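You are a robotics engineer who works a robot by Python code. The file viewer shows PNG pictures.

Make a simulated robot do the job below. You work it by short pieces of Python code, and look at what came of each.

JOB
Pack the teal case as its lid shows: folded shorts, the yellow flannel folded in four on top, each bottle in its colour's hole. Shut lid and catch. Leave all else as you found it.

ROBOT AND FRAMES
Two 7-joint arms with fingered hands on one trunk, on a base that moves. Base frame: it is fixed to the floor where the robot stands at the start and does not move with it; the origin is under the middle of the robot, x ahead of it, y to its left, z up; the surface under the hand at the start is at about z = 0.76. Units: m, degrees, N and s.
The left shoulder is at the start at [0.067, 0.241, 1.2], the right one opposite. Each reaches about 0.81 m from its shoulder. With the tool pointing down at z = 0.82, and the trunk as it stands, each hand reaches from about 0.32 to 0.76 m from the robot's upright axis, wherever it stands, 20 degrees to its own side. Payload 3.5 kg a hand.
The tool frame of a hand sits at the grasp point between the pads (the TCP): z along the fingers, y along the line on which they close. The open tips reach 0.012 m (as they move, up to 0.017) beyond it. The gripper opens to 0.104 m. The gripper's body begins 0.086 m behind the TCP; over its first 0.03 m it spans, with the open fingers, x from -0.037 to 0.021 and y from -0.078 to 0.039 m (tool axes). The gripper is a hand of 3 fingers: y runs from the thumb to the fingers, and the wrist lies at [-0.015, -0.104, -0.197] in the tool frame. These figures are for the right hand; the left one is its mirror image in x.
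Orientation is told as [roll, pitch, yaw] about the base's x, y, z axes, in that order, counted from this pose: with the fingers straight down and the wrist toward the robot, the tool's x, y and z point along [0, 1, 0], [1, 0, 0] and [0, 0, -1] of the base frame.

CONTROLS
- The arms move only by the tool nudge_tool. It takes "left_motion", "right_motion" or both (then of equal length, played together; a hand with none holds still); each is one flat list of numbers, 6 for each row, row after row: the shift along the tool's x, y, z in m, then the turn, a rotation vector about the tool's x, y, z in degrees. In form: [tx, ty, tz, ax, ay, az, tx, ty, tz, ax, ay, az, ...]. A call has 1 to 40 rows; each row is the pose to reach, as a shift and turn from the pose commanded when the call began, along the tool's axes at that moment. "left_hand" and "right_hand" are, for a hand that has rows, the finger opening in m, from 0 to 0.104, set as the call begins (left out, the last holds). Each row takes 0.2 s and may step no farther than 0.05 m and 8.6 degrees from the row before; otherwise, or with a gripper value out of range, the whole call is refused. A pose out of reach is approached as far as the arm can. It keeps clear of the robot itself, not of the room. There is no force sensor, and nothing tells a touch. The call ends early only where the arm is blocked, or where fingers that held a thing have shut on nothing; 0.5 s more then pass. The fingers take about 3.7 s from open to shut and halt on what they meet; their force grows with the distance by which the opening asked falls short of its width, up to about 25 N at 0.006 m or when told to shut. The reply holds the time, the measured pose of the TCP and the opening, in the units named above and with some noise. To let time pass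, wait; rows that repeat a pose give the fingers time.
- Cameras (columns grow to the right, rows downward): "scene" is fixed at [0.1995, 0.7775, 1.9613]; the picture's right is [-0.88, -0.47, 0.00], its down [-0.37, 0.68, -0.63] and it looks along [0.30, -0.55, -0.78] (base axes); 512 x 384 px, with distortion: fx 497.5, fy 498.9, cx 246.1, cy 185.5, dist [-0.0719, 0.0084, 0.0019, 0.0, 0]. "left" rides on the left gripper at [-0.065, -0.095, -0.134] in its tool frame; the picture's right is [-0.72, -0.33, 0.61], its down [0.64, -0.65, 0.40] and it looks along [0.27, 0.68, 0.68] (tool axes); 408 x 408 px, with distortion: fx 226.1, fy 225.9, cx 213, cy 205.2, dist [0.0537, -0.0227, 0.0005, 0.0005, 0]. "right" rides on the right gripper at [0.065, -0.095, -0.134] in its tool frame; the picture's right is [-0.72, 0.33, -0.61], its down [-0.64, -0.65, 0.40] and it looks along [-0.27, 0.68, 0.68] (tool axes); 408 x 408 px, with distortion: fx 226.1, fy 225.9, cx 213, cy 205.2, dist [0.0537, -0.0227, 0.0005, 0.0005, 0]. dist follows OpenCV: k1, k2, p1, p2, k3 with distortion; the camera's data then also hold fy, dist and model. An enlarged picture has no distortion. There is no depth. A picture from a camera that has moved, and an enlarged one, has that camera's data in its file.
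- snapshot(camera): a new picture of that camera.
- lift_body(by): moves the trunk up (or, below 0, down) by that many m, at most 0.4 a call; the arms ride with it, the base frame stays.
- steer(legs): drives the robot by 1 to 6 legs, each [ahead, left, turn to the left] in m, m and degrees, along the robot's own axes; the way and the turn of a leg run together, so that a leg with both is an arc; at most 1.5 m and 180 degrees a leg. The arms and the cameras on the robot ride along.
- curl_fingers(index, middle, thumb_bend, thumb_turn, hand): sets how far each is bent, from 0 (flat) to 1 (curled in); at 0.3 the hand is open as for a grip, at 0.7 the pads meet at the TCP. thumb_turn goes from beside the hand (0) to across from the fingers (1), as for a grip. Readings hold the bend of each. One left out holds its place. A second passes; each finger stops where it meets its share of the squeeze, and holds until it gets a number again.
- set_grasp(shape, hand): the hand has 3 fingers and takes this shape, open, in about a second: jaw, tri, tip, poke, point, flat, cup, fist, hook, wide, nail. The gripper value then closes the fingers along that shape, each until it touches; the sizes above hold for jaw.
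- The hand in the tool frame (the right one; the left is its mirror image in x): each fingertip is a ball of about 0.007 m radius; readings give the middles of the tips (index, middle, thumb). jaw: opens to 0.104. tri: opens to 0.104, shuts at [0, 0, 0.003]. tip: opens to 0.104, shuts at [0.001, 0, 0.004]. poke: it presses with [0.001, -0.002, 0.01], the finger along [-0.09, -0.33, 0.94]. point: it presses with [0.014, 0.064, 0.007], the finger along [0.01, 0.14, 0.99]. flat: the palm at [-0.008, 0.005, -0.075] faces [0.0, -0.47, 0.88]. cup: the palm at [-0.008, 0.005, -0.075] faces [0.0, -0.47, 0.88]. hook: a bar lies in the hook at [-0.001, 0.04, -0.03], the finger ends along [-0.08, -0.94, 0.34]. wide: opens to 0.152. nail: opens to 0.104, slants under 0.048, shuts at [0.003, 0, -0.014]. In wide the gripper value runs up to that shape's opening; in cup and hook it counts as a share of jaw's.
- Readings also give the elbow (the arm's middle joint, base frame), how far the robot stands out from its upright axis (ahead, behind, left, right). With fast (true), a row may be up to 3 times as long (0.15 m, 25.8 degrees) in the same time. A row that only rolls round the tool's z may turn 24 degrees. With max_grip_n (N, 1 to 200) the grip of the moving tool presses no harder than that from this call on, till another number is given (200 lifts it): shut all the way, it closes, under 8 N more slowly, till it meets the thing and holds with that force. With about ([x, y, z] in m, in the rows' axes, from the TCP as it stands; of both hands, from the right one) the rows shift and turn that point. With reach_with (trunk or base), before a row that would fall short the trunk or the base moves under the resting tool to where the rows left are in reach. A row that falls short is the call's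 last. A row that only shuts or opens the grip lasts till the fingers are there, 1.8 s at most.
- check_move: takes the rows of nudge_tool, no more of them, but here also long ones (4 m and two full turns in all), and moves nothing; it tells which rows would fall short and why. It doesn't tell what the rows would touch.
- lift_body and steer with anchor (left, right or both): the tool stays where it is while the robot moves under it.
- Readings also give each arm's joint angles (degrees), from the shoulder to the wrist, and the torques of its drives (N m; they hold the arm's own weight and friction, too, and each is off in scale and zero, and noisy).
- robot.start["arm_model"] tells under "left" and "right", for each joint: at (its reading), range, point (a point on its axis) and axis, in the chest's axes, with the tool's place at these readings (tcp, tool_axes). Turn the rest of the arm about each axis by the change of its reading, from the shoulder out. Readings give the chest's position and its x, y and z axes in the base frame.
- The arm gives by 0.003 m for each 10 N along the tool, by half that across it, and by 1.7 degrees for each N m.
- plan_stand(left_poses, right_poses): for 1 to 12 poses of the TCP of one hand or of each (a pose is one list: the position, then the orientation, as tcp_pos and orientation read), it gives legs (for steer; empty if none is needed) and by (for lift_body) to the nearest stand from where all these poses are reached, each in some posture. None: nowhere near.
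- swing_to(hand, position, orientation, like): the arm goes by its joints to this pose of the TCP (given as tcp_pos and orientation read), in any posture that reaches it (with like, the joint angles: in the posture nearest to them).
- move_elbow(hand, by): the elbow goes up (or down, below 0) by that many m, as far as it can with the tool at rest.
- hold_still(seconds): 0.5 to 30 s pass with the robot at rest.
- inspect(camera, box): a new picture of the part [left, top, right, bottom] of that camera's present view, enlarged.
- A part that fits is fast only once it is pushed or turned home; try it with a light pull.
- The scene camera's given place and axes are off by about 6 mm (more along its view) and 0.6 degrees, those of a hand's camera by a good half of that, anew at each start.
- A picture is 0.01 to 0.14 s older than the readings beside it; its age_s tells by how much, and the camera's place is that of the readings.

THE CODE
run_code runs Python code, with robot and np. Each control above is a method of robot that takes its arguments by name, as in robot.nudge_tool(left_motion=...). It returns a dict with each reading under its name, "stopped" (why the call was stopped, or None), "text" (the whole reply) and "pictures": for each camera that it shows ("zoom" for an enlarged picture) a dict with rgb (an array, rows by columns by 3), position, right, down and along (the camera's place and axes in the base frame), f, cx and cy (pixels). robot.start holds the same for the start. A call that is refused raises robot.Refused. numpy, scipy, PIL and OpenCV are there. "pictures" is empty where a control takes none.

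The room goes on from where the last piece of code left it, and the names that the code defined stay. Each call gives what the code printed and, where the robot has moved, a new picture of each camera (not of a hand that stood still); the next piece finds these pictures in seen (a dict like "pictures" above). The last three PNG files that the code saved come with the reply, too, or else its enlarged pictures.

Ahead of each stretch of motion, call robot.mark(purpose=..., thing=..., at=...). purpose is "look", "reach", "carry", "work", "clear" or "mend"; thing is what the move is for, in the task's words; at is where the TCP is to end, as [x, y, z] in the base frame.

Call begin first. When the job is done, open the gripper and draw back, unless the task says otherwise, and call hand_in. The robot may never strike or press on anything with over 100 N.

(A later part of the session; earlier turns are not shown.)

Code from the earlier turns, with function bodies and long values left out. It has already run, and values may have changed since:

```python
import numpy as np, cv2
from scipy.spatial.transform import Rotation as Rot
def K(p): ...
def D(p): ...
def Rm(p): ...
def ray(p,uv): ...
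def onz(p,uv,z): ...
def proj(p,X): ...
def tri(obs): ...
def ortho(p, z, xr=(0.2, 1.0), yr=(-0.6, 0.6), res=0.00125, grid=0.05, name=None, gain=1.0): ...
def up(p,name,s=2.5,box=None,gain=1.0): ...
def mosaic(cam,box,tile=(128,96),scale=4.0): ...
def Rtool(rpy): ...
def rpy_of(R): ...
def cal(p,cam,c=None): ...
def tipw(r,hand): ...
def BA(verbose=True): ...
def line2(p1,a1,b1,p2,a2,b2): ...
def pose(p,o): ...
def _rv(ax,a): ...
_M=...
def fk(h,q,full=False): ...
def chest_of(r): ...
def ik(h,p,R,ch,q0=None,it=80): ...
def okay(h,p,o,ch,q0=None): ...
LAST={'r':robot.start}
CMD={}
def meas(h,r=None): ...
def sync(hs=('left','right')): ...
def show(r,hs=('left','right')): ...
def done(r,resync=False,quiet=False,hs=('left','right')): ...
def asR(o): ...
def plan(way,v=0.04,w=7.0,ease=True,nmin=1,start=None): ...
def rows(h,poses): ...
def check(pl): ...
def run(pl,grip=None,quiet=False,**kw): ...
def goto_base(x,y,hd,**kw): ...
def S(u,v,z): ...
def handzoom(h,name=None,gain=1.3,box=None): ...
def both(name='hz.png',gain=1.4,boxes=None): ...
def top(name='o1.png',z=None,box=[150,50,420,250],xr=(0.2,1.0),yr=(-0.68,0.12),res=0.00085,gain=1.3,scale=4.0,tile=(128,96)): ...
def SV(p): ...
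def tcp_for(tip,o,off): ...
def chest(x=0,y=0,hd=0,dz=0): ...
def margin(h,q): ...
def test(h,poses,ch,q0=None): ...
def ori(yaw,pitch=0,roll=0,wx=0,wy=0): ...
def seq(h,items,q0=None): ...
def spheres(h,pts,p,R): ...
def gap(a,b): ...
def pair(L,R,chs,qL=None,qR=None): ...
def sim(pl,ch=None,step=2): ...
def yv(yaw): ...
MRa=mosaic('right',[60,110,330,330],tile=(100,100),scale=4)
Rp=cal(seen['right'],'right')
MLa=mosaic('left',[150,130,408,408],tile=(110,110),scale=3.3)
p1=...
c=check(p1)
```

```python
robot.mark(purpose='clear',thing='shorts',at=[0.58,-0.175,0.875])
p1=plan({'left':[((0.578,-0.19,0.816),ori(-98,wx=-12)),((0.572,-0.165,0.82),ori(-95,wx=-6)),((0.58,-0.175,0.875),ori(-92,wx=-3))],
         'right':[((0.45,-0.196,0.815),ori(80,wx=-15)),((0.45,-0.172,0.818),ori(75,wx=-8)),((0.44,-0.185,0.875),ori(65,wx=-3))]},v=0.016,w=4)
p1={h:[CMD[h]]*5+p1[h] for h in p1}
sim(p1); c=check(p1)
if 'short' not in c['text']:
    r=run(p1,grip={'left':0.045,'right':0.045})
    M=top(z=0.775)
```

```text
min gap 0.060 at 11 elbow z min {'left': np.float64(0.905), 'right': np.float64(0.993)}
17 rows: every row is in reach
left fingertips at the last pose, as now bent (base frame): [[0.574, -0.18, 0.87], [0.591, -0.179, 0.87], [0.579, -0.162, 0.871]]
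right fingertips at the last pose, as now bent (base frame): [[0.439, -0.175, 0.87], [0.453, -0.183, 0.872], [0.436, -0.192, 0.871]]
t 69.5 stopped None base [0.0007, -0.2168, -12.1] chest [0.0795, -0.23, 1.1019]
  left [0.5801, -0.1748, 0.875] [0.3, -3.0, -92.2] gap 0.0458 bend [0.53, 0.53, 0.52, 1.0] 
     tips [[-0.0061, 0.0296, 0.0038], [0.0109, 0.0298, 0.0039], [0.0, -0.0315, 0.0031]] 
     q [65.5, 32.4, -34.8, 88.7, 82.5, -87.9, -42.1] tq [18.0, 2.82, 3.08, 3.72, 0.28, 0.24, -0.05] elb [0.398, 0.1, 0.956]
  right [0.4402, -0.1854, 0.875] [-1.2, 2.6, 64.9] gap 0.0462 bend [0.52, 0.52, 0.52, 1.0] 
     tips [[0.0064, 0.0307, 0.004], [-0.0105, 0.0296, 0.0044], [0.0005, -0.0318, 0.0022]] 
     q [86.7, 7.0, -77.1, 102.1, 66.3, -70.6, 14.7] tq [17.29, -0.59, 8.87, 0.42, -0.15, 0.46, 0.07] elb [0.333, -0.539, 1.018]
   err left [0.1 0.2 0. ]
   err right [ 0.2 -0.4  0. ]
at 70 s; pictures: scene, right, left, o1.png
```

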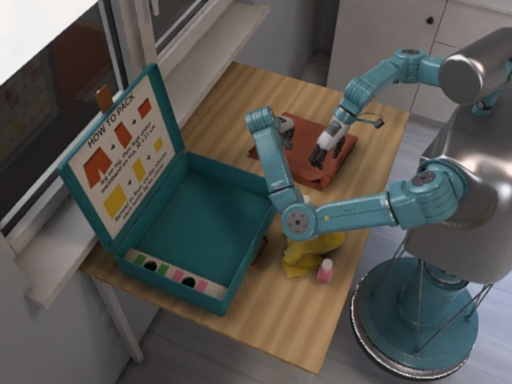

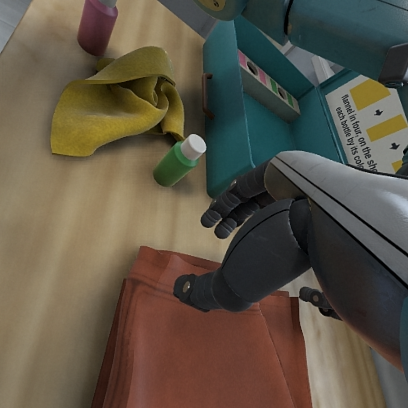

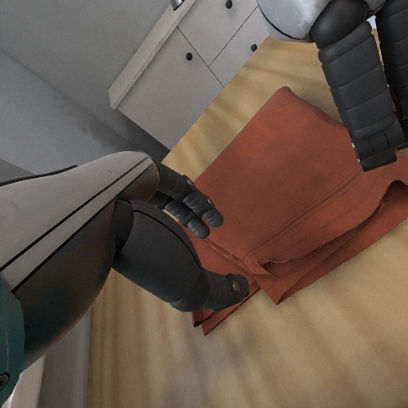

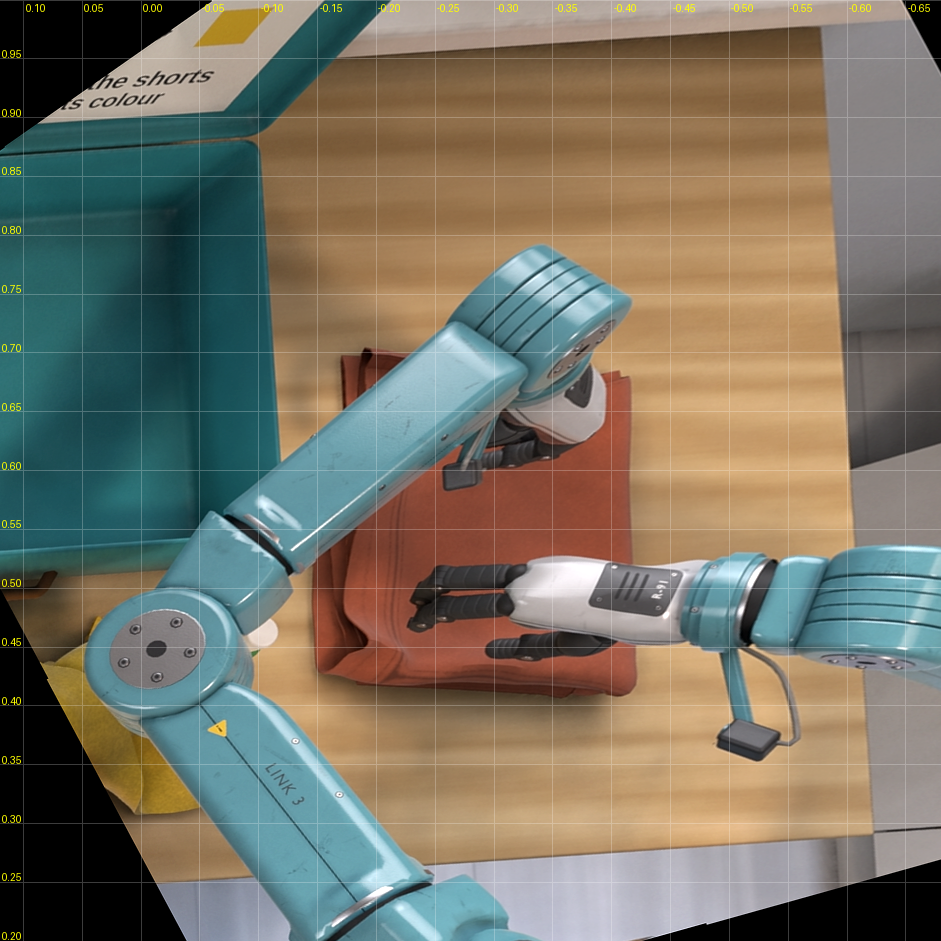

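```python
qL=LAST['r']['left_joint angles']; qR=_M['right']['at']
def body(b,ahead,left,z):
    h=np.radians(b[2]); return np.array([b[0]+ahead*np.cos(h)-left*np.sin(h),b[1]+ahead*np.sin(h)+left*np.cos(h),z])
for b in [(0.03,-0.13,-40),(0.03,-0.08,-45),(0.03,-0.05,-40),(0.03,-0.17,-45),(0.03,-0.1,-55)]:
  for yr in (-60,):
    c1=chest(*b,-0.1); print(b,yr)
    hd=b[2]
    pair([((0.64,-0.40,0.78),ori(-90)),((0.62,-0.37,0.93),ori(-85,-20)),(body(b,0.53,0.11,1.14),ori(hd,-45))],
         [((0.465,-0.40,0.78),ori(yr)),((0.45,-0.385,0.93),ori(yr+5,-20)),(body(b,0.53,-0.065,1.14),ori(hd+yr+90,-45))],[c1]*3,qL,qR)
b=(0.025,0.075,3.6); c1=chest(*b,-0.1); print('case')
pair([(body(b,0.53,0.11,1.14),ori(3.6,-45)),(body(b,0.53,0.11,1.02),ori(3.6,-40)),(body(b,0.64,0.11,0.92),ori(3.6,-30)),(body(b,0.755,0.11,0.80),ori(3.6,-20))],
     [(body(b,0.53,-0.065,1.14),ori(33.6,-45)),(body(b,0.53,-0.065,1.02),ori(33.6,-40)),(body(b,0.64,-0.065,0.92),ori(33.6,-30)),(body(b,0.755,-0.065,0.80),ori(33.6,-20))],[c1]*4,qL,qR)
print(body(b,0.755,0.11,0.8),body(b,0.755,-0.065,0.8))
```

```text
(0.03, -0.13, -40) -60
  L ok(el73 m45 ez0.93) ok(el102 m42 ez0.94) ok(el137 m2 ez1.05)
  R ok(el85 m4 ez0.87) NO(el105 m2 ez0.88) ok(el134 m10 ez0.93)
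  gap [0.065 0.081 0.099]
(0.03, -0.08, -45) -60
  L ok(el69 m47 ez0.94) ok(el100 m44 ez0.94) ok(el137 m2 ez1.05)
  R ok(el79 m4 ez0.88) ok(el100 m2 ez0.90) ok(el134 m10 ez0.94)
  gap [0.065 0.081 0.099]
(0.03, -0.05, -40) -60
  L ok(el49 m36 ez0.97) ok(el90 m49 ez0.95) ok(el137 m2 ez1.05)
  R ok(el86 m12 ez0.87) ok(el107 m2 ez0.89) ok(el134 m10 ez0.93)
  gap [0.065 0.081 0.099]
(0.03, -0.17, -45) -60
  L ok(el87 m45 ez0.93) ok(el111 m33 ez0.96) ok(el137 m2 ez1.05)
  R ok(el76 m2 ez0.91) NO(el101 m2 ez0.90) ok(el134 m10 ez0.95)
  gap [0.065 0.081 0.099]
(0.03, -0.1, -55) -60
  L ok(el86 m48 ez0.94) ok(el112 m32 ez0.97) ok(el137 m2 ez1.05)
  R NO(el66 m2 ez0.99) ok(el88 m2 ez1.06) ok(el134 m10 ez1.12)
  gap [0.065 0.081 0.099]
case
  L ok(el137 m2 ez1.05) ok(el140 m4 ez0.98) ok(el111 m33 ez0.96) ok(el63 m38 ez0.96)
  R ok(el134 m10 ez0.94) ok(el137 m7 ez0.87) ok(el106 m37 ez0.88) ok(el52 m28 ez0.93)
  gap [0.099 0.097 0.093 0.085]
[0.7716 0.2322 0.8   ] [0.7826 0.0575 0.8   ]
at 70 s; pictures: none, as the robot has not moved
```

```python
robot.mark(purpose='reach',thing='folded shorts',at=[0.635,-0.40,0.78])
r=goto_base(0.025,-0.055,-40)
pl=plan({'left':[((0.62,-0.35,0.87),ori(-102)),((0.635,-0.39,0.835),ori(-90))],'right':[((0.43,-0.32,0.87),ori(-15)),((0.46,-0.395,0.835),ori(-58))]},v=0.035,w=8)
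sim(pl); c=check(pl)
if 'short' not in c['text']:
    r=run(pl,grip={'left':0.07,'right':0.07})
    both(gain=1.6,boxes=[[130,130,400,400],[20,130,290,400]])
    M=top(z=0.775)
```

```text
t 71.4 stopped None base [0.0192, -0.0513, -40.1] chest [0.0853, -0.1046, 1.1018]
  left [0.5529, -0.2916, 0.8749] [0.4, -3.1, -120.3] gap 0.0458 bend [0.53, 0.53, 0.52, 1.0] 
     tips [[-0.0061, 0.0296, 0.0038], [0.0109, 0.0298, 0.0039], [0.0, -0.0315, 0.0031]] 
     q [65.5, 32.4, -34.8, 88.7, 82.5, -87.8, -42.1] tq [17.56, 3.84, 3.12, 4.03, 0.29, 0.23, -0.05] elb [0.521, 0.037, 0.955]
  right [0.4246, -0.2348, 0.8746] [-1.1, 2.7, 36.9] gap 0.0462 bend [0.52, 0.52, 0.52, 1.0] 
     tips [[0.0064, 0.0307, 0.004], [-0.0105, 0.0296, 0.0044], [0.0005, -0.0318, 0.0022]] 
     q [86.7, 7.0, -77.1, 102.0, 66.4, -70.6, 14.6] tq [17.53, -0.82, 8.98, 0.68, -0.21, 0.47, 0.08] elb [0.164, -0.496, 1.018]
min gap 0.069 at 13 elbow z min {'left': np.float64(0.958), 'right': np.float64(0.992)}
14 rows: every row is in reach
left fingertips at the last pose, as now bent (base frame): [[0.629, -0.42, 0.831], [0.646, -0.42, 0.831], [0.635, -0.359, 0.832]]
right fingertips at the last pose, as now bent (base frame): [[0.481, -0.417, 0.831], [0.467, -0.426, 0.831], [0.444, -0.369, 0.832]]
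t 74.6 stopped None base [0.0192, -0.051, -40.2] chest [0.0855, -0.1041, 1.1015]
  left [0.6345, -0.3898, 0.8348] [-0.2, 0.1, -90.3] gap 0.0686 bend [0.43, 0.43, 0.44, 0.99] 
     tips [[-0.0063, 0.0416, 0.0045], [0.012, 0.0423, 0.0046], [0.0001, -0.0422, 0.0036]] 
     q [75.2, 17.3, -40.7, 58.5, 61.9, -72.2, -27.6] tq [21.14, 1.58, 2.61, 5.16, 0.19, 0.31, -0.08] elb [0.508, -0.051, 0.979]
  right [0.4595, -0.3952, 0.8354] [0.1, 0.1, -58.3] gap 0.0688 bend [0.43, 0.43, 0.44, 0.99] 
     tips [[0.0054, 0.0421, 0.0041], [-0.0105, 0.0421, 0.0047], [0.0006, -0.0429, 0.0028]] 
     q [81.2, 3.8, -76.6, 90.1, 30.0, -104.6, 91.2] tq [17.71, -1.11, 7.6, 0.92, -0.78, -0.05, 0.13] elb [0.168, -0.477, 0.99]
   err left [-0.5  0.2 -0.2]
   err right [-0.5 -0.2  0.4]
at 75 s; pictures: scene, right, left, hz.png, o1.png
```

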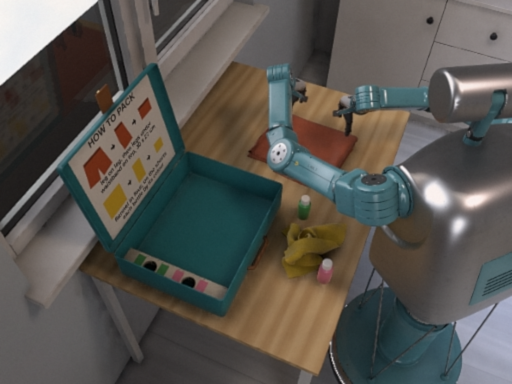

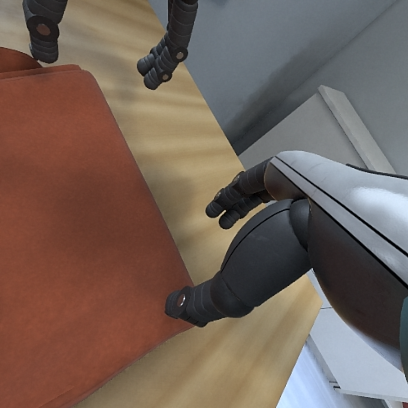

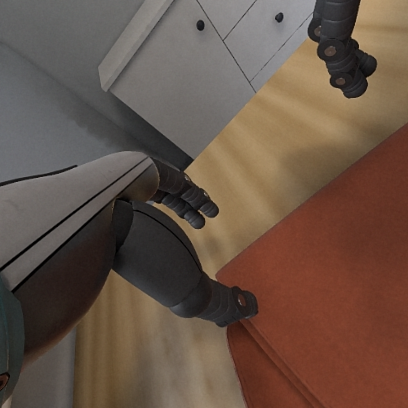

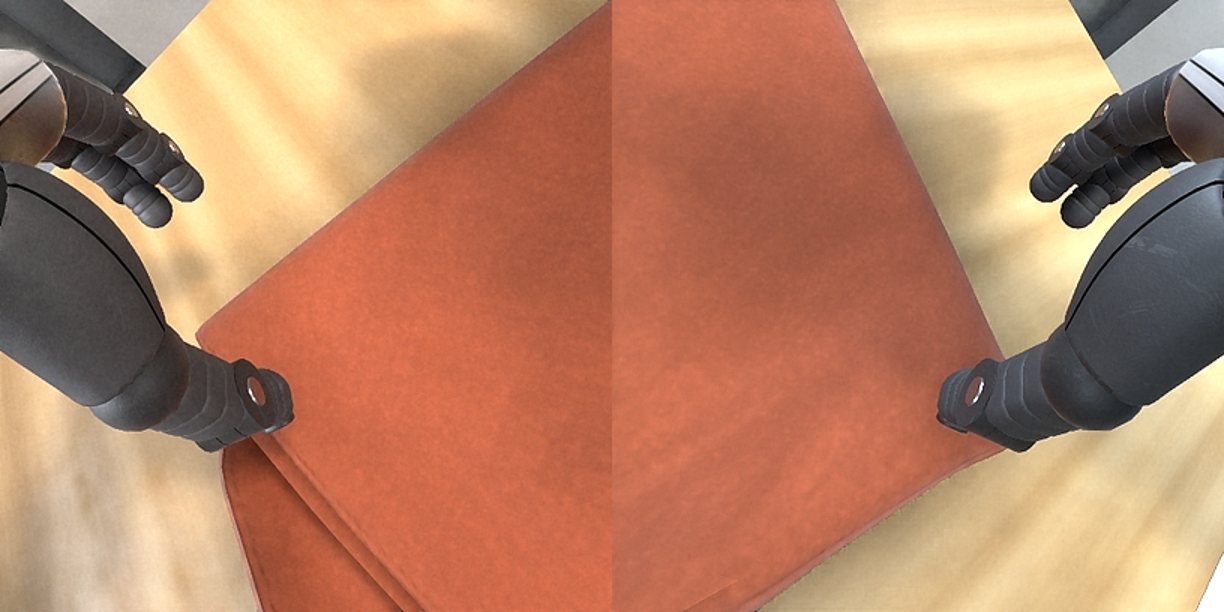

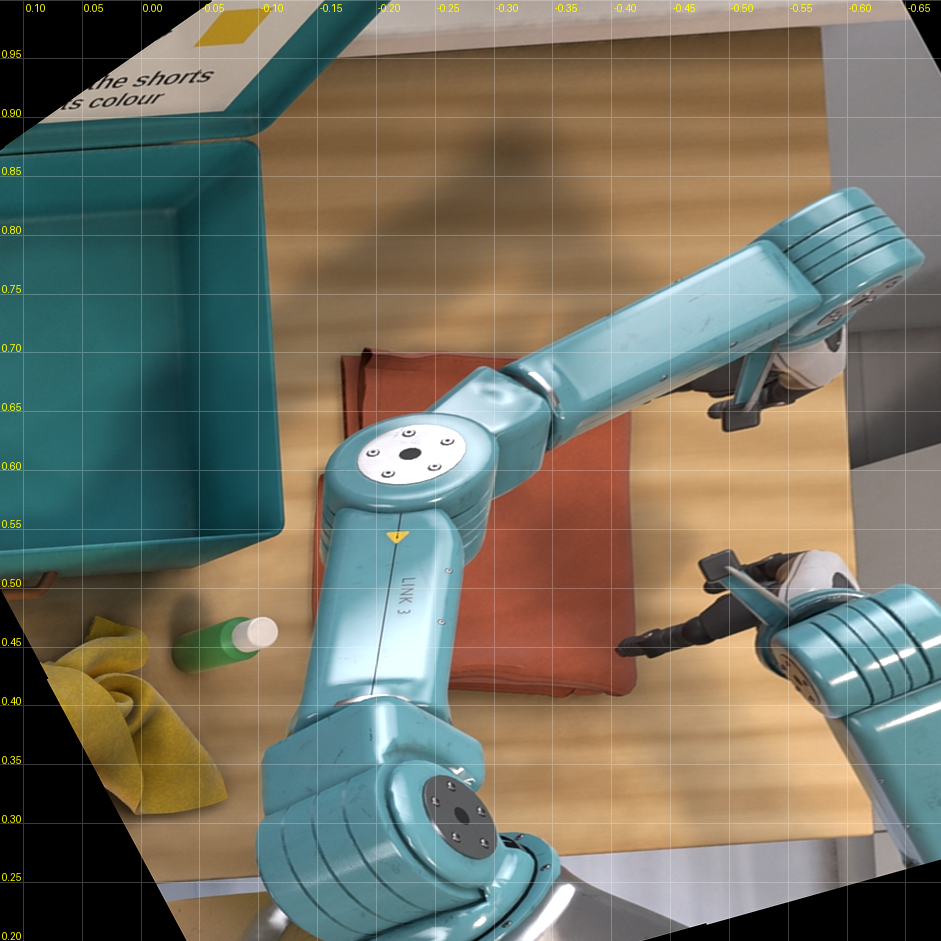

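```python
cl=cal(seen['left'],'left'); cr=cal(seen['right'],'right')
print([onz(cl,uv,0.783)[:2] for uv in [(217,273),(300,206),(400,129)]],[onz(cr,uv,0.783)[:2] for uv in [(92,75),(140,175),(190,280)]])
yL,yR=-90,-62
oL=ori(yL,7); oR=ori(yR,7)
fL=np.array([0.632,-0.432,0.7675]); fR=np.array([0.478,-0.437,0.7675])
sL=fL-oL@np.array([0.0025,0.042,0.0045]); sR=fR-oR@np.array([-0.0025,0.042,0.0045]); print(sL,sR)
pl=plan({'left':[(sL+[0,0,0.025],oL),(sL,oL)],'right':[(sR+[0,0,0.025],oR),(sR,oR)]},v=0.014)
sim(pl); c=check(pl)
if 'short' not in c['text']:
    r=run(pl); print(tipw(r,'left'),tipw(r,'right'))
    if max(abs(meas(h)[0][2]-CMD[h][0][2]) for h in CMD)<0.005:
        ts=[0.05,0.15,0.3,0.45,0.6,0.72,0.84,0.94,1,1,1,1,1,1]
        pl={'left':[(sL-0.02*t*yv(yL),oL) for t in ts],'right':[(sR-0.022*t*yv(yR),oR) for t in ts]}
        r=run(pl,grip={'left':0,'right':0}); print(tipw(r,'left'),tipw(r,'right'))
    both(gain=1.7,boxes=[[130,150,330,350],[100,150,300,350]])
```

```text
[array([ 0.6732, -0.4049]), array([ 0.5692, -0.4073]), array([ 0.476 , -0.4079])] [array([ 0.6749, -0.406 ]), array([ 0.5537, -0.4066]), array([ 0.4393, -0.4079])]
[ 0.6295 -0.3909  0.7771] [ 0.4609 -0.3995  0.7771]
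min gap 0.046 at 3 elbow z min {'left': np.float64(0.976), 'right': np.float64(0.967)}
6 rows: every row is in reach
left fingertips at the last pose, as now bent (base frame): [[0.623, -0.432, 0.768], [0.64, -0.432, 0.768], [0.629, -0.348, 0.779]]
right fingertips at the last pose, as now bent (base frame): [[0.486, -0.433, 0.768], [0.471, -0.441, 0.768], [0.441, -0.361, 0.78]]
t 76.2 stopped None base [0.0192, -0.051, -40.2] chest [0.0854, -0.1041, 1.1015]
  left [0.629, -0.3903, 0.7771] [-0.1, 7.0, -90.2] gap 0.0684 bend [0.43, 0.43, 0.44, 0.99] 
     tips [[-0.0063, 0.0416, 0.0045], [0.012, 0.0423, 0.0046], [0.0001, -0.0422, 0.0036]] 
     q [75.3, 12.1, -44.2, 47.3, 58.7, -70.1, -30.8] tq [22.03, 0.1, 1.86, 5.13, 0.16, 0.19, -0.03] elb [0.493, -0.076, 0.976]
  right [0.4611, -0.3991, 0.7777] [0.3, 7.1, -61.9] gap 0.0692 bend [0.43, 0.43, 0.44, 0.99] 
     tips [[0.0054, 0.0421, 0.0041], [-0.0105, 0.0421, 0.0047], [0.0006, -0.0429, 0.0028]] 
     q [75.8, 2.8, -75.5, 81.1, 30.7, -98.4, 90.6] tq [16.95, -1.01, 6.55, 1.31, -0.68, -0.11, 0.09] elb [0.162, -0.466, 0.965]
   err left [-0.5  0.6  0. ]
   err right [0.2 0.4 0.6]
[[ 0.6225 -0.431   0.7676]
 [ 0.6408 -0.4318  0.7674]
 [ 0.6292 -0.348   0.7787]] [[ 0.4853 -0.433   0.7685]
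 [ 0.4713 -0.4404  0.7678]
 [ 0.4414 -0.361   0.7802]]
t 79.5 stopped None base [0.0192, -0.051, -40.1] chest [0.0849, -0.1037, 1.1021]
  left [0.6289, -0.3707, 0.7789] [-0.2, 7.0, -90.2] gap 0.0044 bend [0.7, 0.71, 0.62, 1.0] 
     tips [[-0.0061, 0.0041, 0.0037], [0.0118, 0.004, 0.0042], [0.0001, -0.0201, 0.0034]] 
     q [72.5, 16.2, -43.6, 54.8, 58.9, -72.0, -28.6] tq [18.4, 2.4, 1.78, 3.58, -0.28, 0.32, -0.2] elb [0.499, -0.053, 0.966]
  right [0.451, -0.3796, 0.7788] [0.3, 7.1, -62.0] gap 0.0038 bend [0.69, 0.71, 0.61, 1.0] 
     tips [[0.0053, 0.0033, 0.004], [-0.0109, 0.0035, 0.0046], [0.0011, -0.0215, 0.0042]] 
     q [75.5, 2.5, -77.1, 84.6, 31.1, -100.9, 94.1] tq [15.59, -1.11, 5.46, 0.94, -0.11, -0.44, -0.05] elb [0.163, -0.464, 0.964]
   err left [-0.6  0.2  1.8]
   err right [0.4 0.5 1.7]
[[ 0.6228 -0.3743  0.7747]
 [ 0.6407 -0.3742  0.7742]
 [ 0.6291 -0.3503  0.778 ]] [[ 0.457  -0.3796  0.7745]
 [ 0.4428 -0.3873  0.7737]
 [ 0.4417 -0.3598  0.7773]]
at 79 s; pictures: scene, right, left, hz.png
```

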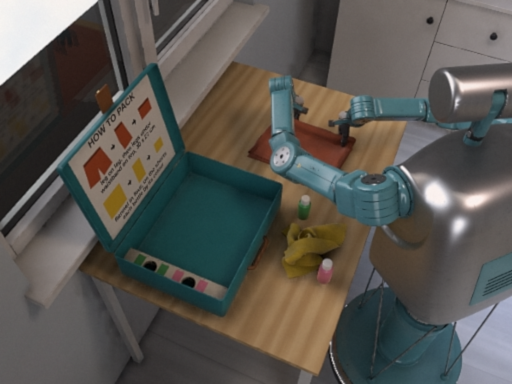

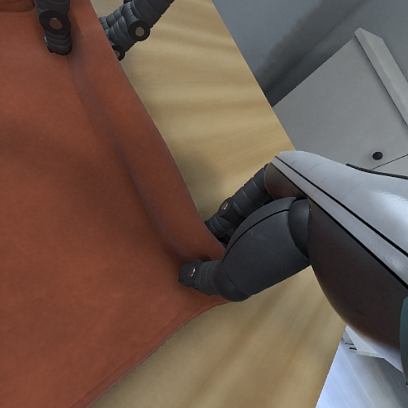

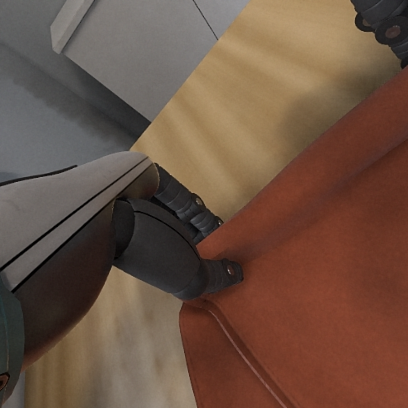

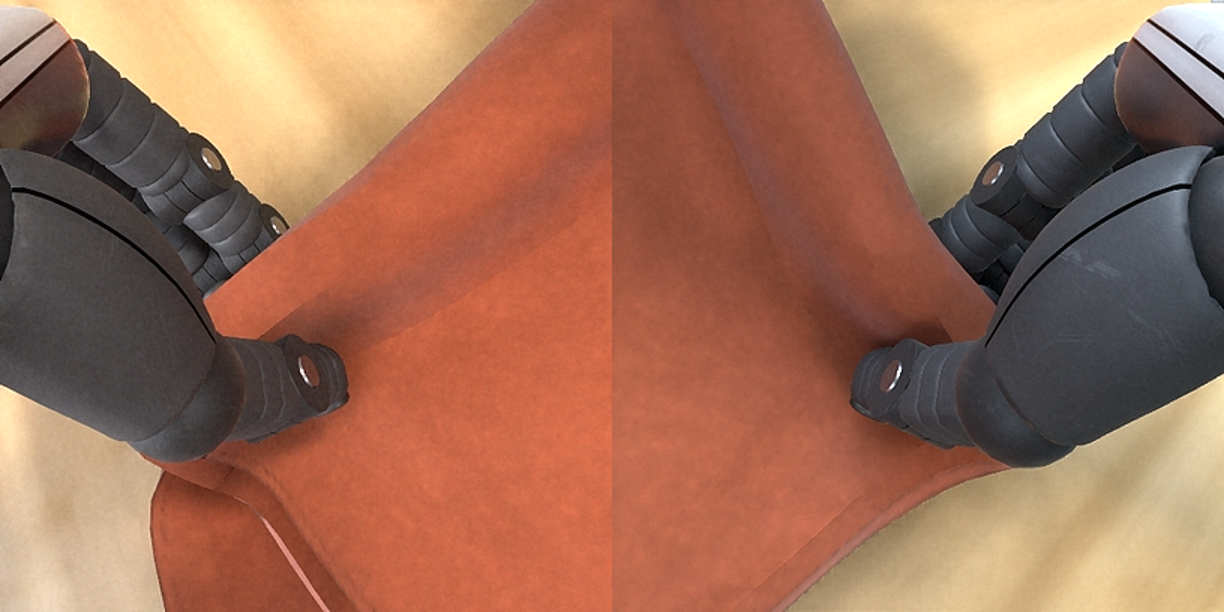

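```python
G0={h:(meas(h)[0].copy(),CMD[h][1].copy()) for h in CMD}
m0=(G0['left'][0]+G0['right'][0])/2
ax=G0['left'][0]-G0['right'][0]; print(np.linalg.norm(ax),np.degrees(np.arctan2(ax[1],ax[0]))); ax/=np.linalg.norm(ax)
def pairpose(m,tilt,al,shrink=0.002):
    T=Rot.from_euler('z',al,degrees=True).as_matrix()@Rot.from_rotvec(-np.radians(tilt)*np.array([ax[0],ax[1],0])).as_matrix()
    out={}
    for h,sg in (('left',1),('right',-1)):
        out[h]=(np.array(m)+T@(G0[h][0]-m0-sg*ax*shrink/2),T@G0[h][1])
    return out
def pairway(lst):
    pp=[pairpose(*x) for x in lst]; return {h:[p[h] for p in pp] for h in ('left','right')}
b=LAST['r']['robot x, y, heading']
W=pairway([((0.537,-0.355,0.88),14,0),((0.525,-0.335,1.0),32,0),((0.50,-0.35,1.09),44,12),(body(b,0.565,0.02,1.15),52,47)])
print([np.round(rpy_of(x[1])) for x in W['left']],[np.round(rpy_of(x[1])) for x in W['right']])
pl=plan(W,v=0.028,w=5)
sim(pl); c=check(pl)
if 'short' not in c['text']:
    robot.mark(purpose='carry',thing='folded shorts',at=[0.775,0.23,0.80])
    r=run(pl)
    up(mosaic('scene',[220,0,440,250]),'a.png',1,gain=1.4)
```

```text
0.17812251401774007 2.864011544749733
[array([  1.,  -7., -90.]), array([  2., -25., -90.]), array([  2., -37., -79.]), array([  3., -45., -44.])] [array([ -6.,  -6., -62.]), array([-14., -22., -60.]), array([-20., -32., -45.]), array([-26., -39.,  -7.])]
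min gap 0.046 at 16 elbow z min {'left': np.float64(0.96), 'right': np.float64(0.969)}
21 rows: every row is in reach
left fingertips at the last pose, as now bent (base frame): [[0.518, -0.339, 1.148], [0.53, -0.328, 1.149], [0.513, -0.326, 1.135]]
right fingertips at the last pose, as now bent (base frame): [[0.414, -0.463, 1.146], [0.406, -0.478, 1.152], [0.397, -0.465, 1.136]]
t 85.8 stopped None base [0.0192, -0.051, -40.2] chest [0.0854, -0.1039, 1.1024]
  left [0.5215, -0.3318, 1.1502] [3.1, -44.9, -44.2] gap 0.0 bend [0.71, 0.71, 0.64, 1.0] 
     tips [[-0.0067, 0.0003, 0.0036], [0.0101, 0.002, 0.0048], [0.0, -0.0184, 0.0039]] 
     q [83.2, 19.2, -41.2, 130.0, 7.7, -107.0, 44.4] tq [17.95, -0.44, 2.54, 0.31, -0.79, 0.4, -0.04] elb [0.522, -0.051, 1.019]
  right [0.4077, -0.4663, 1.1496] [-25.6, -39.3, -7.3] gap 0.0 bend [0.7, 0.71, 0.65, 1.0] 
     tips [[0.007, 0.0025, 0.0036], [-0.0114, 0.0011, 0.0052], [0.0032, -0.0156, 0.0044]] 
     q [141.8, 35.1, -102.9, 126.9, 39.2, -72.0, 76.9] tq [14.74, -0.09, 7.76, -2.98, -1.3, -0.4, 0.08] elb [0.009, -0.55, 1.257]
   err left [0.5 0.5 0.2]
   err right [ 0.2  0.7 -0.4]
at 86 s; pictures: scene, right, left, a.png
```

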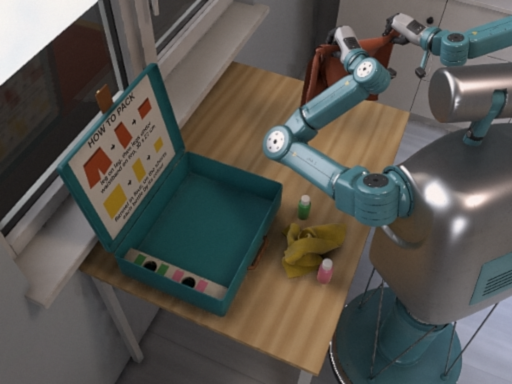

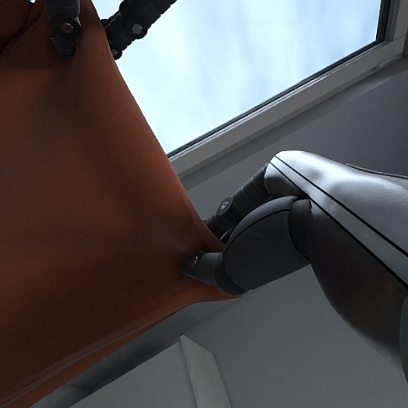

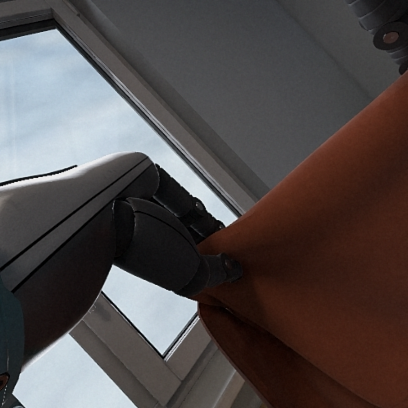

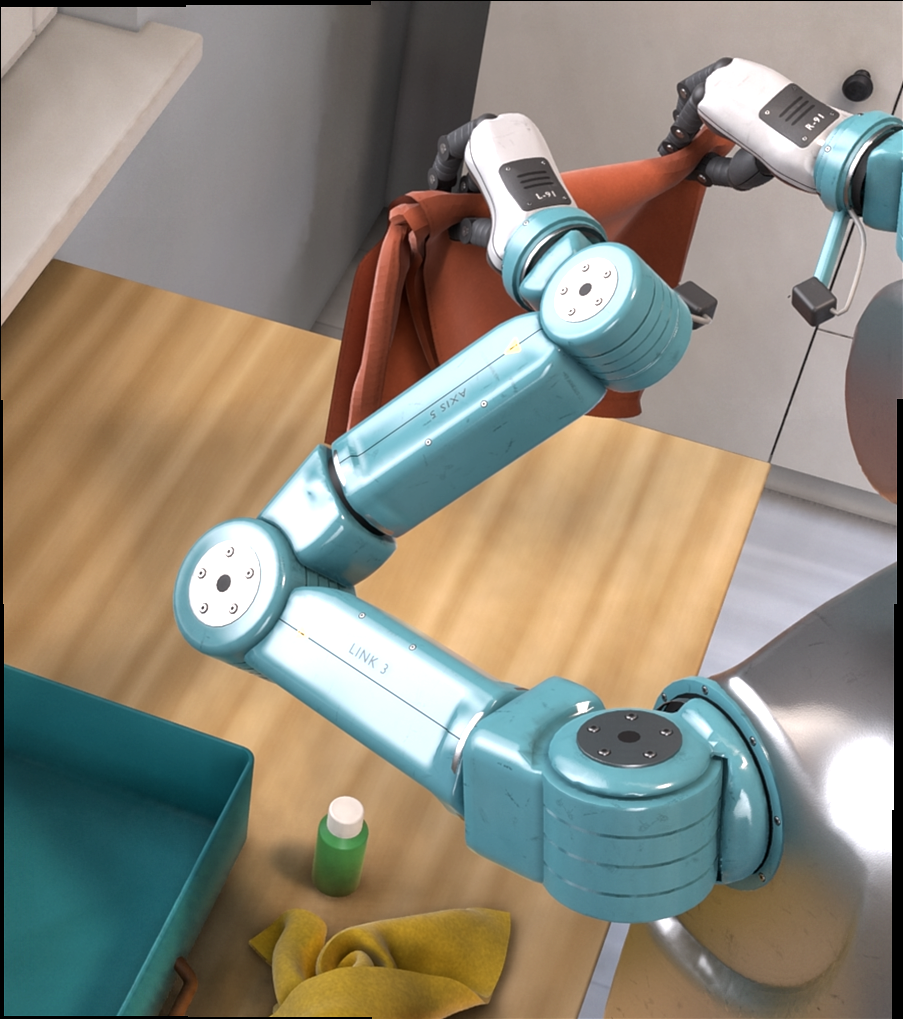

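```python
r=goto_base(0.006,0.032,5.0)
Ms=cal(mosaic('scene',[120,60,400,330]),'scene'); up(Ms,'a.png',1,gain=1.5)
```

```text
t 89.5 stopped None base [0.0084, 0.0302, 5.0] chest [0.0913, 0.0375, 1.1024]
  left [0.5604, 0.1852, 1.1499] [3.0, -44.9, 1.2] gap 0.0 bend [0.71, 0.71, 0.64, 1.0] 
     tips [[-0.0067, 0.0003, 0.0036], [0.0101, 0.002, 0.0048], [0.0, -0.0184, 0.0039]] 
     q [83.2, 19.1, -41.4, 130.0, 7.4, -107.3, 44.5] tq [17.75, -0.16, 2.69, 0.37, -0.83, 0.38, -0.05] elb [0.362, 0.384, 1.02]
  right [0.5756, 0.0098, 1.1496] [-25.5, -39.3, 37.6] gap 0.0 bend [0.69, 0.71, 0.65, 0.99] 
     tips [[0.007, 0.0025, 0.0036], [-0.0114, 0.0011, 0.0052], [0.005, -0.0162, 0.0039]] 
     q [141.8, 35.0, -102.9, 126.8, 39.3, -72.1, 77.0] tq [14.13, 0.45, 8.09, -2.81, -1.43, -0.13, 0.06] elb [0.353, -0.331, 1.258]
at 90 s; pictures: scene, right, left, a.png
```

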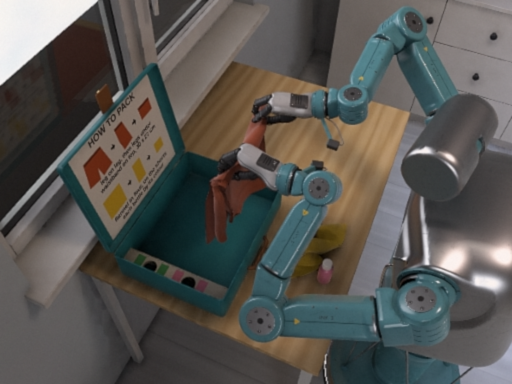

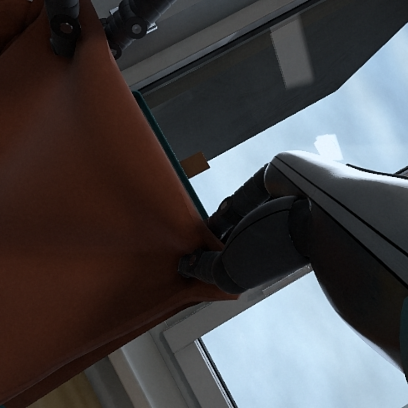

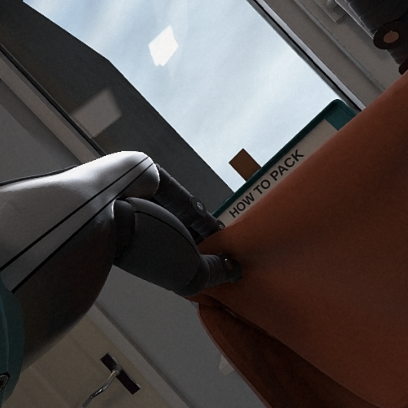

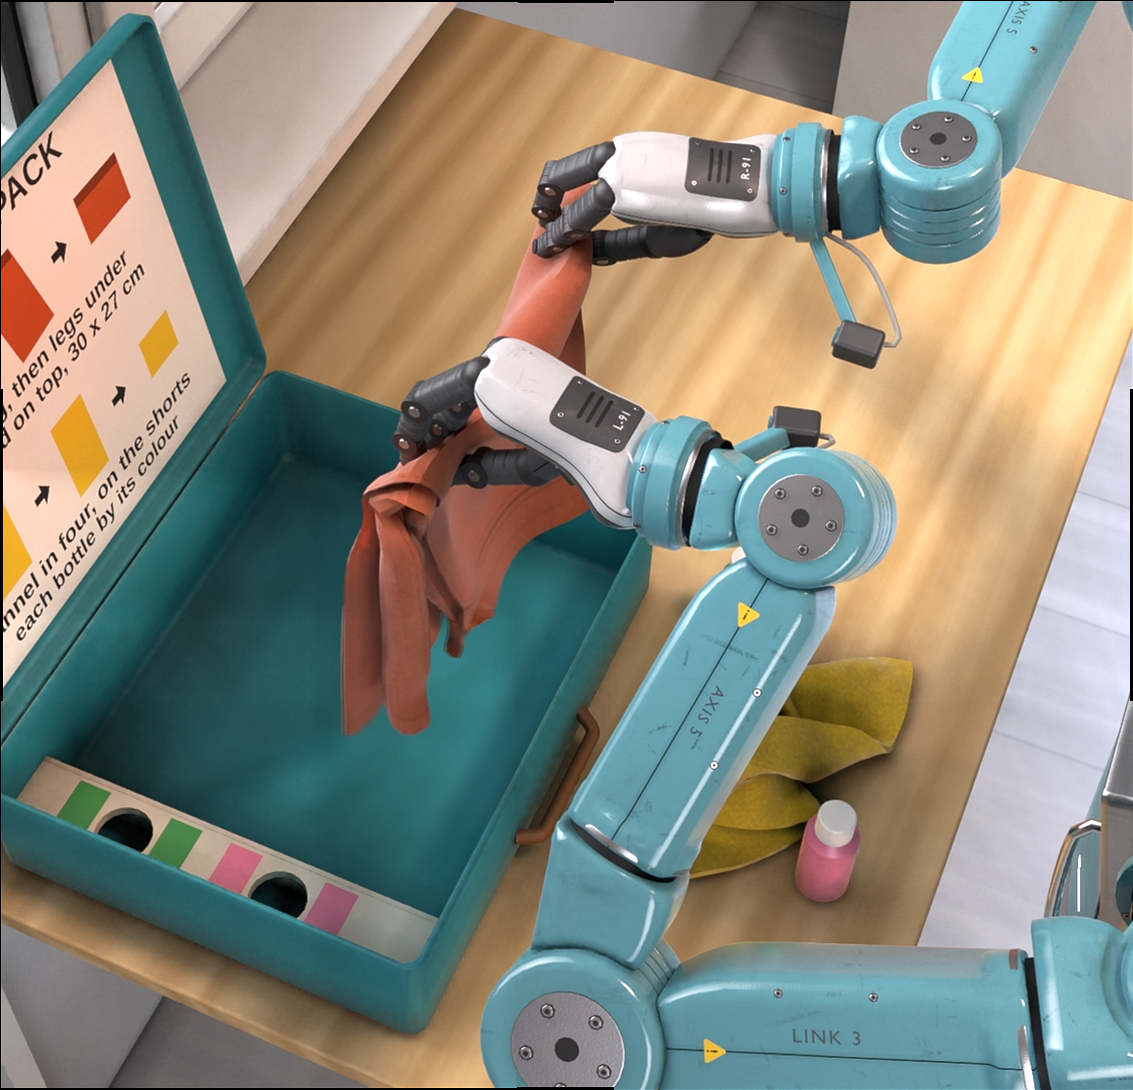

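```python
for n,uv,zs in (('outer leg',(348,735),(0.93,0.945)),('inner leg',(422,728),(0.94,0.955)),('waist',(455,655),(0.89,0.91)),('waist2',(492,620),(0.89,0.91)),('waist3',(585,512),(0.89,0.91))):
    print(n,[onz(Ms,uv,z) for z in zs])
print('floor corners',onz(Ms,(289,459),0.766),onz(Ms,(610,565),0.766),onz(Ms,(75,765),0.766),'tray edge',onz(Ms,(48,759),0.807),onz(Ms,(436,918),0.807))
print('rim',onz(Ms,(272,373),0.859),onz(Ms,(410,965),0.859),onz(Ms,(640,545),0.859))
```

```text
outer leg [array([0.5886, 0.2501, 0.93  ]), array([0.583 , 0.2578, 0.945 ])]
inner leg [array([0.5481, 0.2299, 0.94  ]), array([0.5429, 0.2379, 0.955 ])]
waist [array([0.5739, 0.1445, 0.89  ]), array([0.5669, 0.1563, 0.91  ])]
waist2 [array([0.5659, 0.1086, 0.89  ]), array([0.5591, 0.1211, 0.91  ])]
waist3 [array([ 0.5528, -0.0016,  0.89  ]), array([0.5462, 0.0129, 0.91  ])]
floor corners [ 0.8222 -0.0295  0.766 ] [ 0.5543 -0.055   0.766 ] [0.8056 0.2773 0.766 ] tray edge [0.8036 0.2991 0.807 ] [0.5152 0.2784 0.807 ]
rim [ 0.8297 -0.0323  0.859 ] [0.4994 0.3351 0.859 ] [ 0.5159 -0.0159  0.859 ]
at 90 s; pictures: none, as the robot has not moved
```

```python
ym=lambda x: 0.104+(x-0.67)*np.tan(np.radians(3.6))
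W=pairway([((0.558,ym(0.558),1.05),45,92.8),((0.563,ym(0.563),0.995),42,92.8),((0.59,ym(0.59),0.962),40,92.8),((0.645,ym(0.645),0.91),36,92.8)])
pl=plan(W,v=0.022,w=4)
sim(pl); c=check(pl)
if 'short' not in c['text']:
    r=run(pl)
    Ms=cal(mosaic('scene',[110,110,320,320],tile=(100,75),scale=5),'scene'); up(Ms,'a.png',1,gain=1.6)
```

```text
min gap 0.052 at 0 elbow z min {'left': np.float64(0.921), 'right': np.float64(1.145)}
15 rows: every row is in reach
left fingertips at the last pose, as now bent (base frame): [[0.638, 0.184, 0.907], [0.639, 0.201, 0.907], [0.622, 0.19, 0.898]]
right fingertips at the last pose, as now bent (base frame): [[0.655, 0.023, 0.906], [0.662, 0.005, 0.909], [0.642, 0.011, 0.899]]
t 95.0 stopped None base [0.0083, 0.0304, 5.0] chest [0.0907, 0.0381, 1.1031]
  left [0.6357, 0.1911, 0.9102] [1.9, -29.2, 2.6] gap 0.0 bend [0.71, 0.71, 0.64, 1.0] 
     tips [[-0.0067, 0.0003, 0.0036], [0.0101, 0.002, 0.0048], [0.0, -0.0184, 0.0039]] 
     q [60.3, 23.9, -51.0, 111.1, -0.2, -80.4, 52.7] tq [16.48, 1.19, 3.0, 3.84, -0.7, 0.35, 0.0] elb [0.3, 0.4, 0.919]
  right [0.6536, 0.0155, 0.9103] [-16.3, -25.3, 33.6] gap 0.0 bend [0.7, 0.71, 0.65, 0.99] 
     tips [[0.007, 0.0025, 0.0036], [-0.0119, 0.0002, 0.0036], [0.005, -0.0162, 0.0039]] 
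     q [115.1, 29.1, -116.1, 108.1, 21.2, -55.9, 84.1] tq [18.33, 0.87, 9.07, -0.94, -1.04, -0.33, 0.13] elb [0.414, -0.299, 1.144]
   err left [-0.6  1.   0.2]
   err right [-0.1  0.7  0.3]
at 95 s; pictures: scene, right, left, a.png
```

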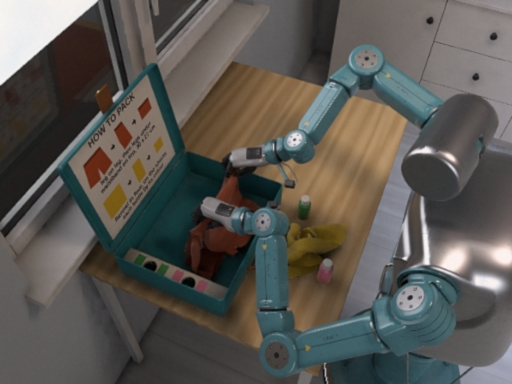

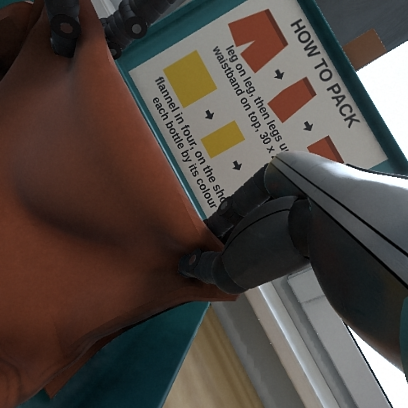

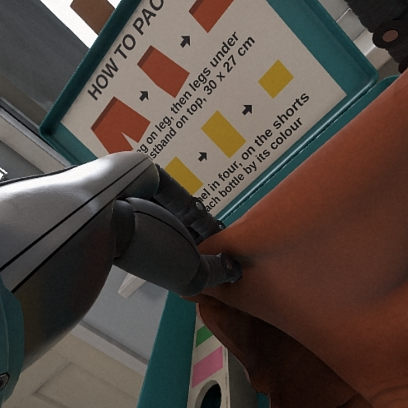

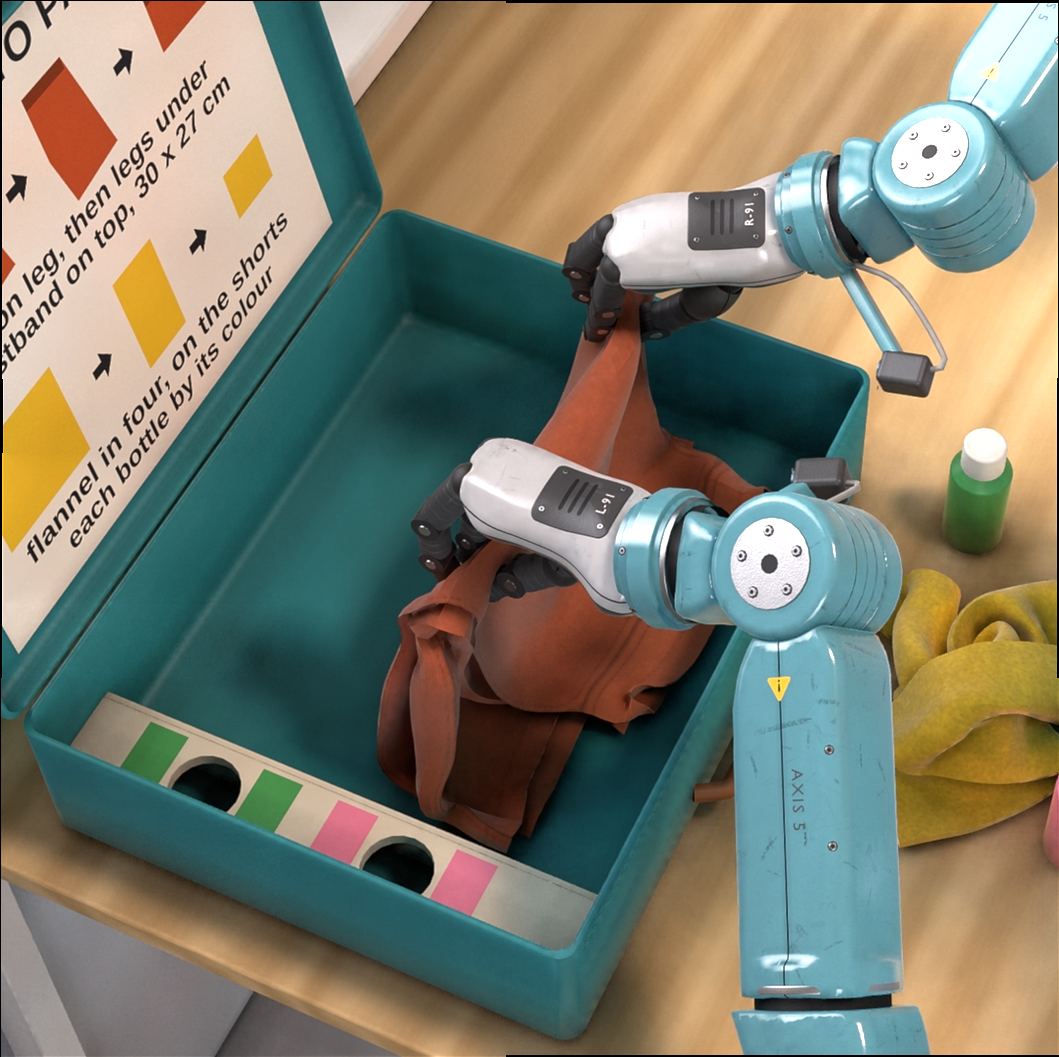

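```python
print('hem',onz(Ms,(540,825),0.77),onz(Ms,(583,720),0.77),'waist',onz(Ms,(655,705),0.785),onz(Ms,(700,655),0.78))
W=pairway([((0.71,ym(0.71),0.85),31,92.8),((0.758,ym(0.758),0.80),26,92.8)])
pl=plan(W,v=0.02,w=4)
sim(pl); c=check(pl)
if 'short' not in c['text']:
    r=run(pl)
    Ms=cal(mosaic('scene',[110,110,320,320],tile=(100,75),scale=5),'scene'); up(Ms,'a.png',1,gain=1.6)
```

```text
hem [0.5711 0.2408 0.77  ] [0.5829 0.1733 0.77  ] waist [0.5479 0.154  0.785 ] [0.5427 0.1111 0.78  ]
min gap 0.053 at 2 elbow z min {'left': np.float64(0.919), 'right': np.float64(1.084)}
10 rows: every row is in reach
left fingertips at the last pose, as now bent (base frame): [[0.75, 0.191, 0.797], [0.752, 0.208, 0.796], [0.733, 0.197, 0.791]]
right fingertips at the last pose, as now bent (base frame): [[0.767, 0.03, 0.796], [0.774, 0.012, 0.799], [0.753, 0.017, 0.791]]
t 97.6 stopped None base [0.0083, 0.0304, 5.0] chest [0.0906, 0.0381, 1.1026]
  left [0.7486, 0.1982, 0.8009] [1.2, -19.2, 2.9] gap 0.0 bend [0.71, 0.71, 0.64, 1.0] 
     tips [[-0.0067, 0.0003, 0.0036], [0.0101, 0.002, 0.0048], [0.0, -0.0184, 0.0039]] 
     q [67.8, 10.8, -52.3, 63.9, 7.4, -54.0, 46.7] tq [20.42, -1.57, 2.29, 4.24, -0.35, 0.28, 0.02] elb [0.341, 0.336, 0.939]
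  right [0.7659, 0.0231, 0.8009] [-11.4, -16.6, 32.0] gap 0.0 bend [0.7, 0.71, 0.65, 0.99] 
     tips [[0.007, 0.0025, 0.0036], [-0.0119, 0.0002, 0.0036], [0.005, -0.0162, 0.0039]] 
     q [102.8, 11.2, -122.8, 58.9, 43.0, -24.5, 66.4] tq [21.36, 1.27, 6.29, -1.79, -0.52, -0.08, 0.1] elb [0.434, -0.208, 1.081]
   err left [-0.7  1.   0.9]
   err right [-0.8  1.2  0.9]
at 98 s; pictures: scene, right, left, a.png
```

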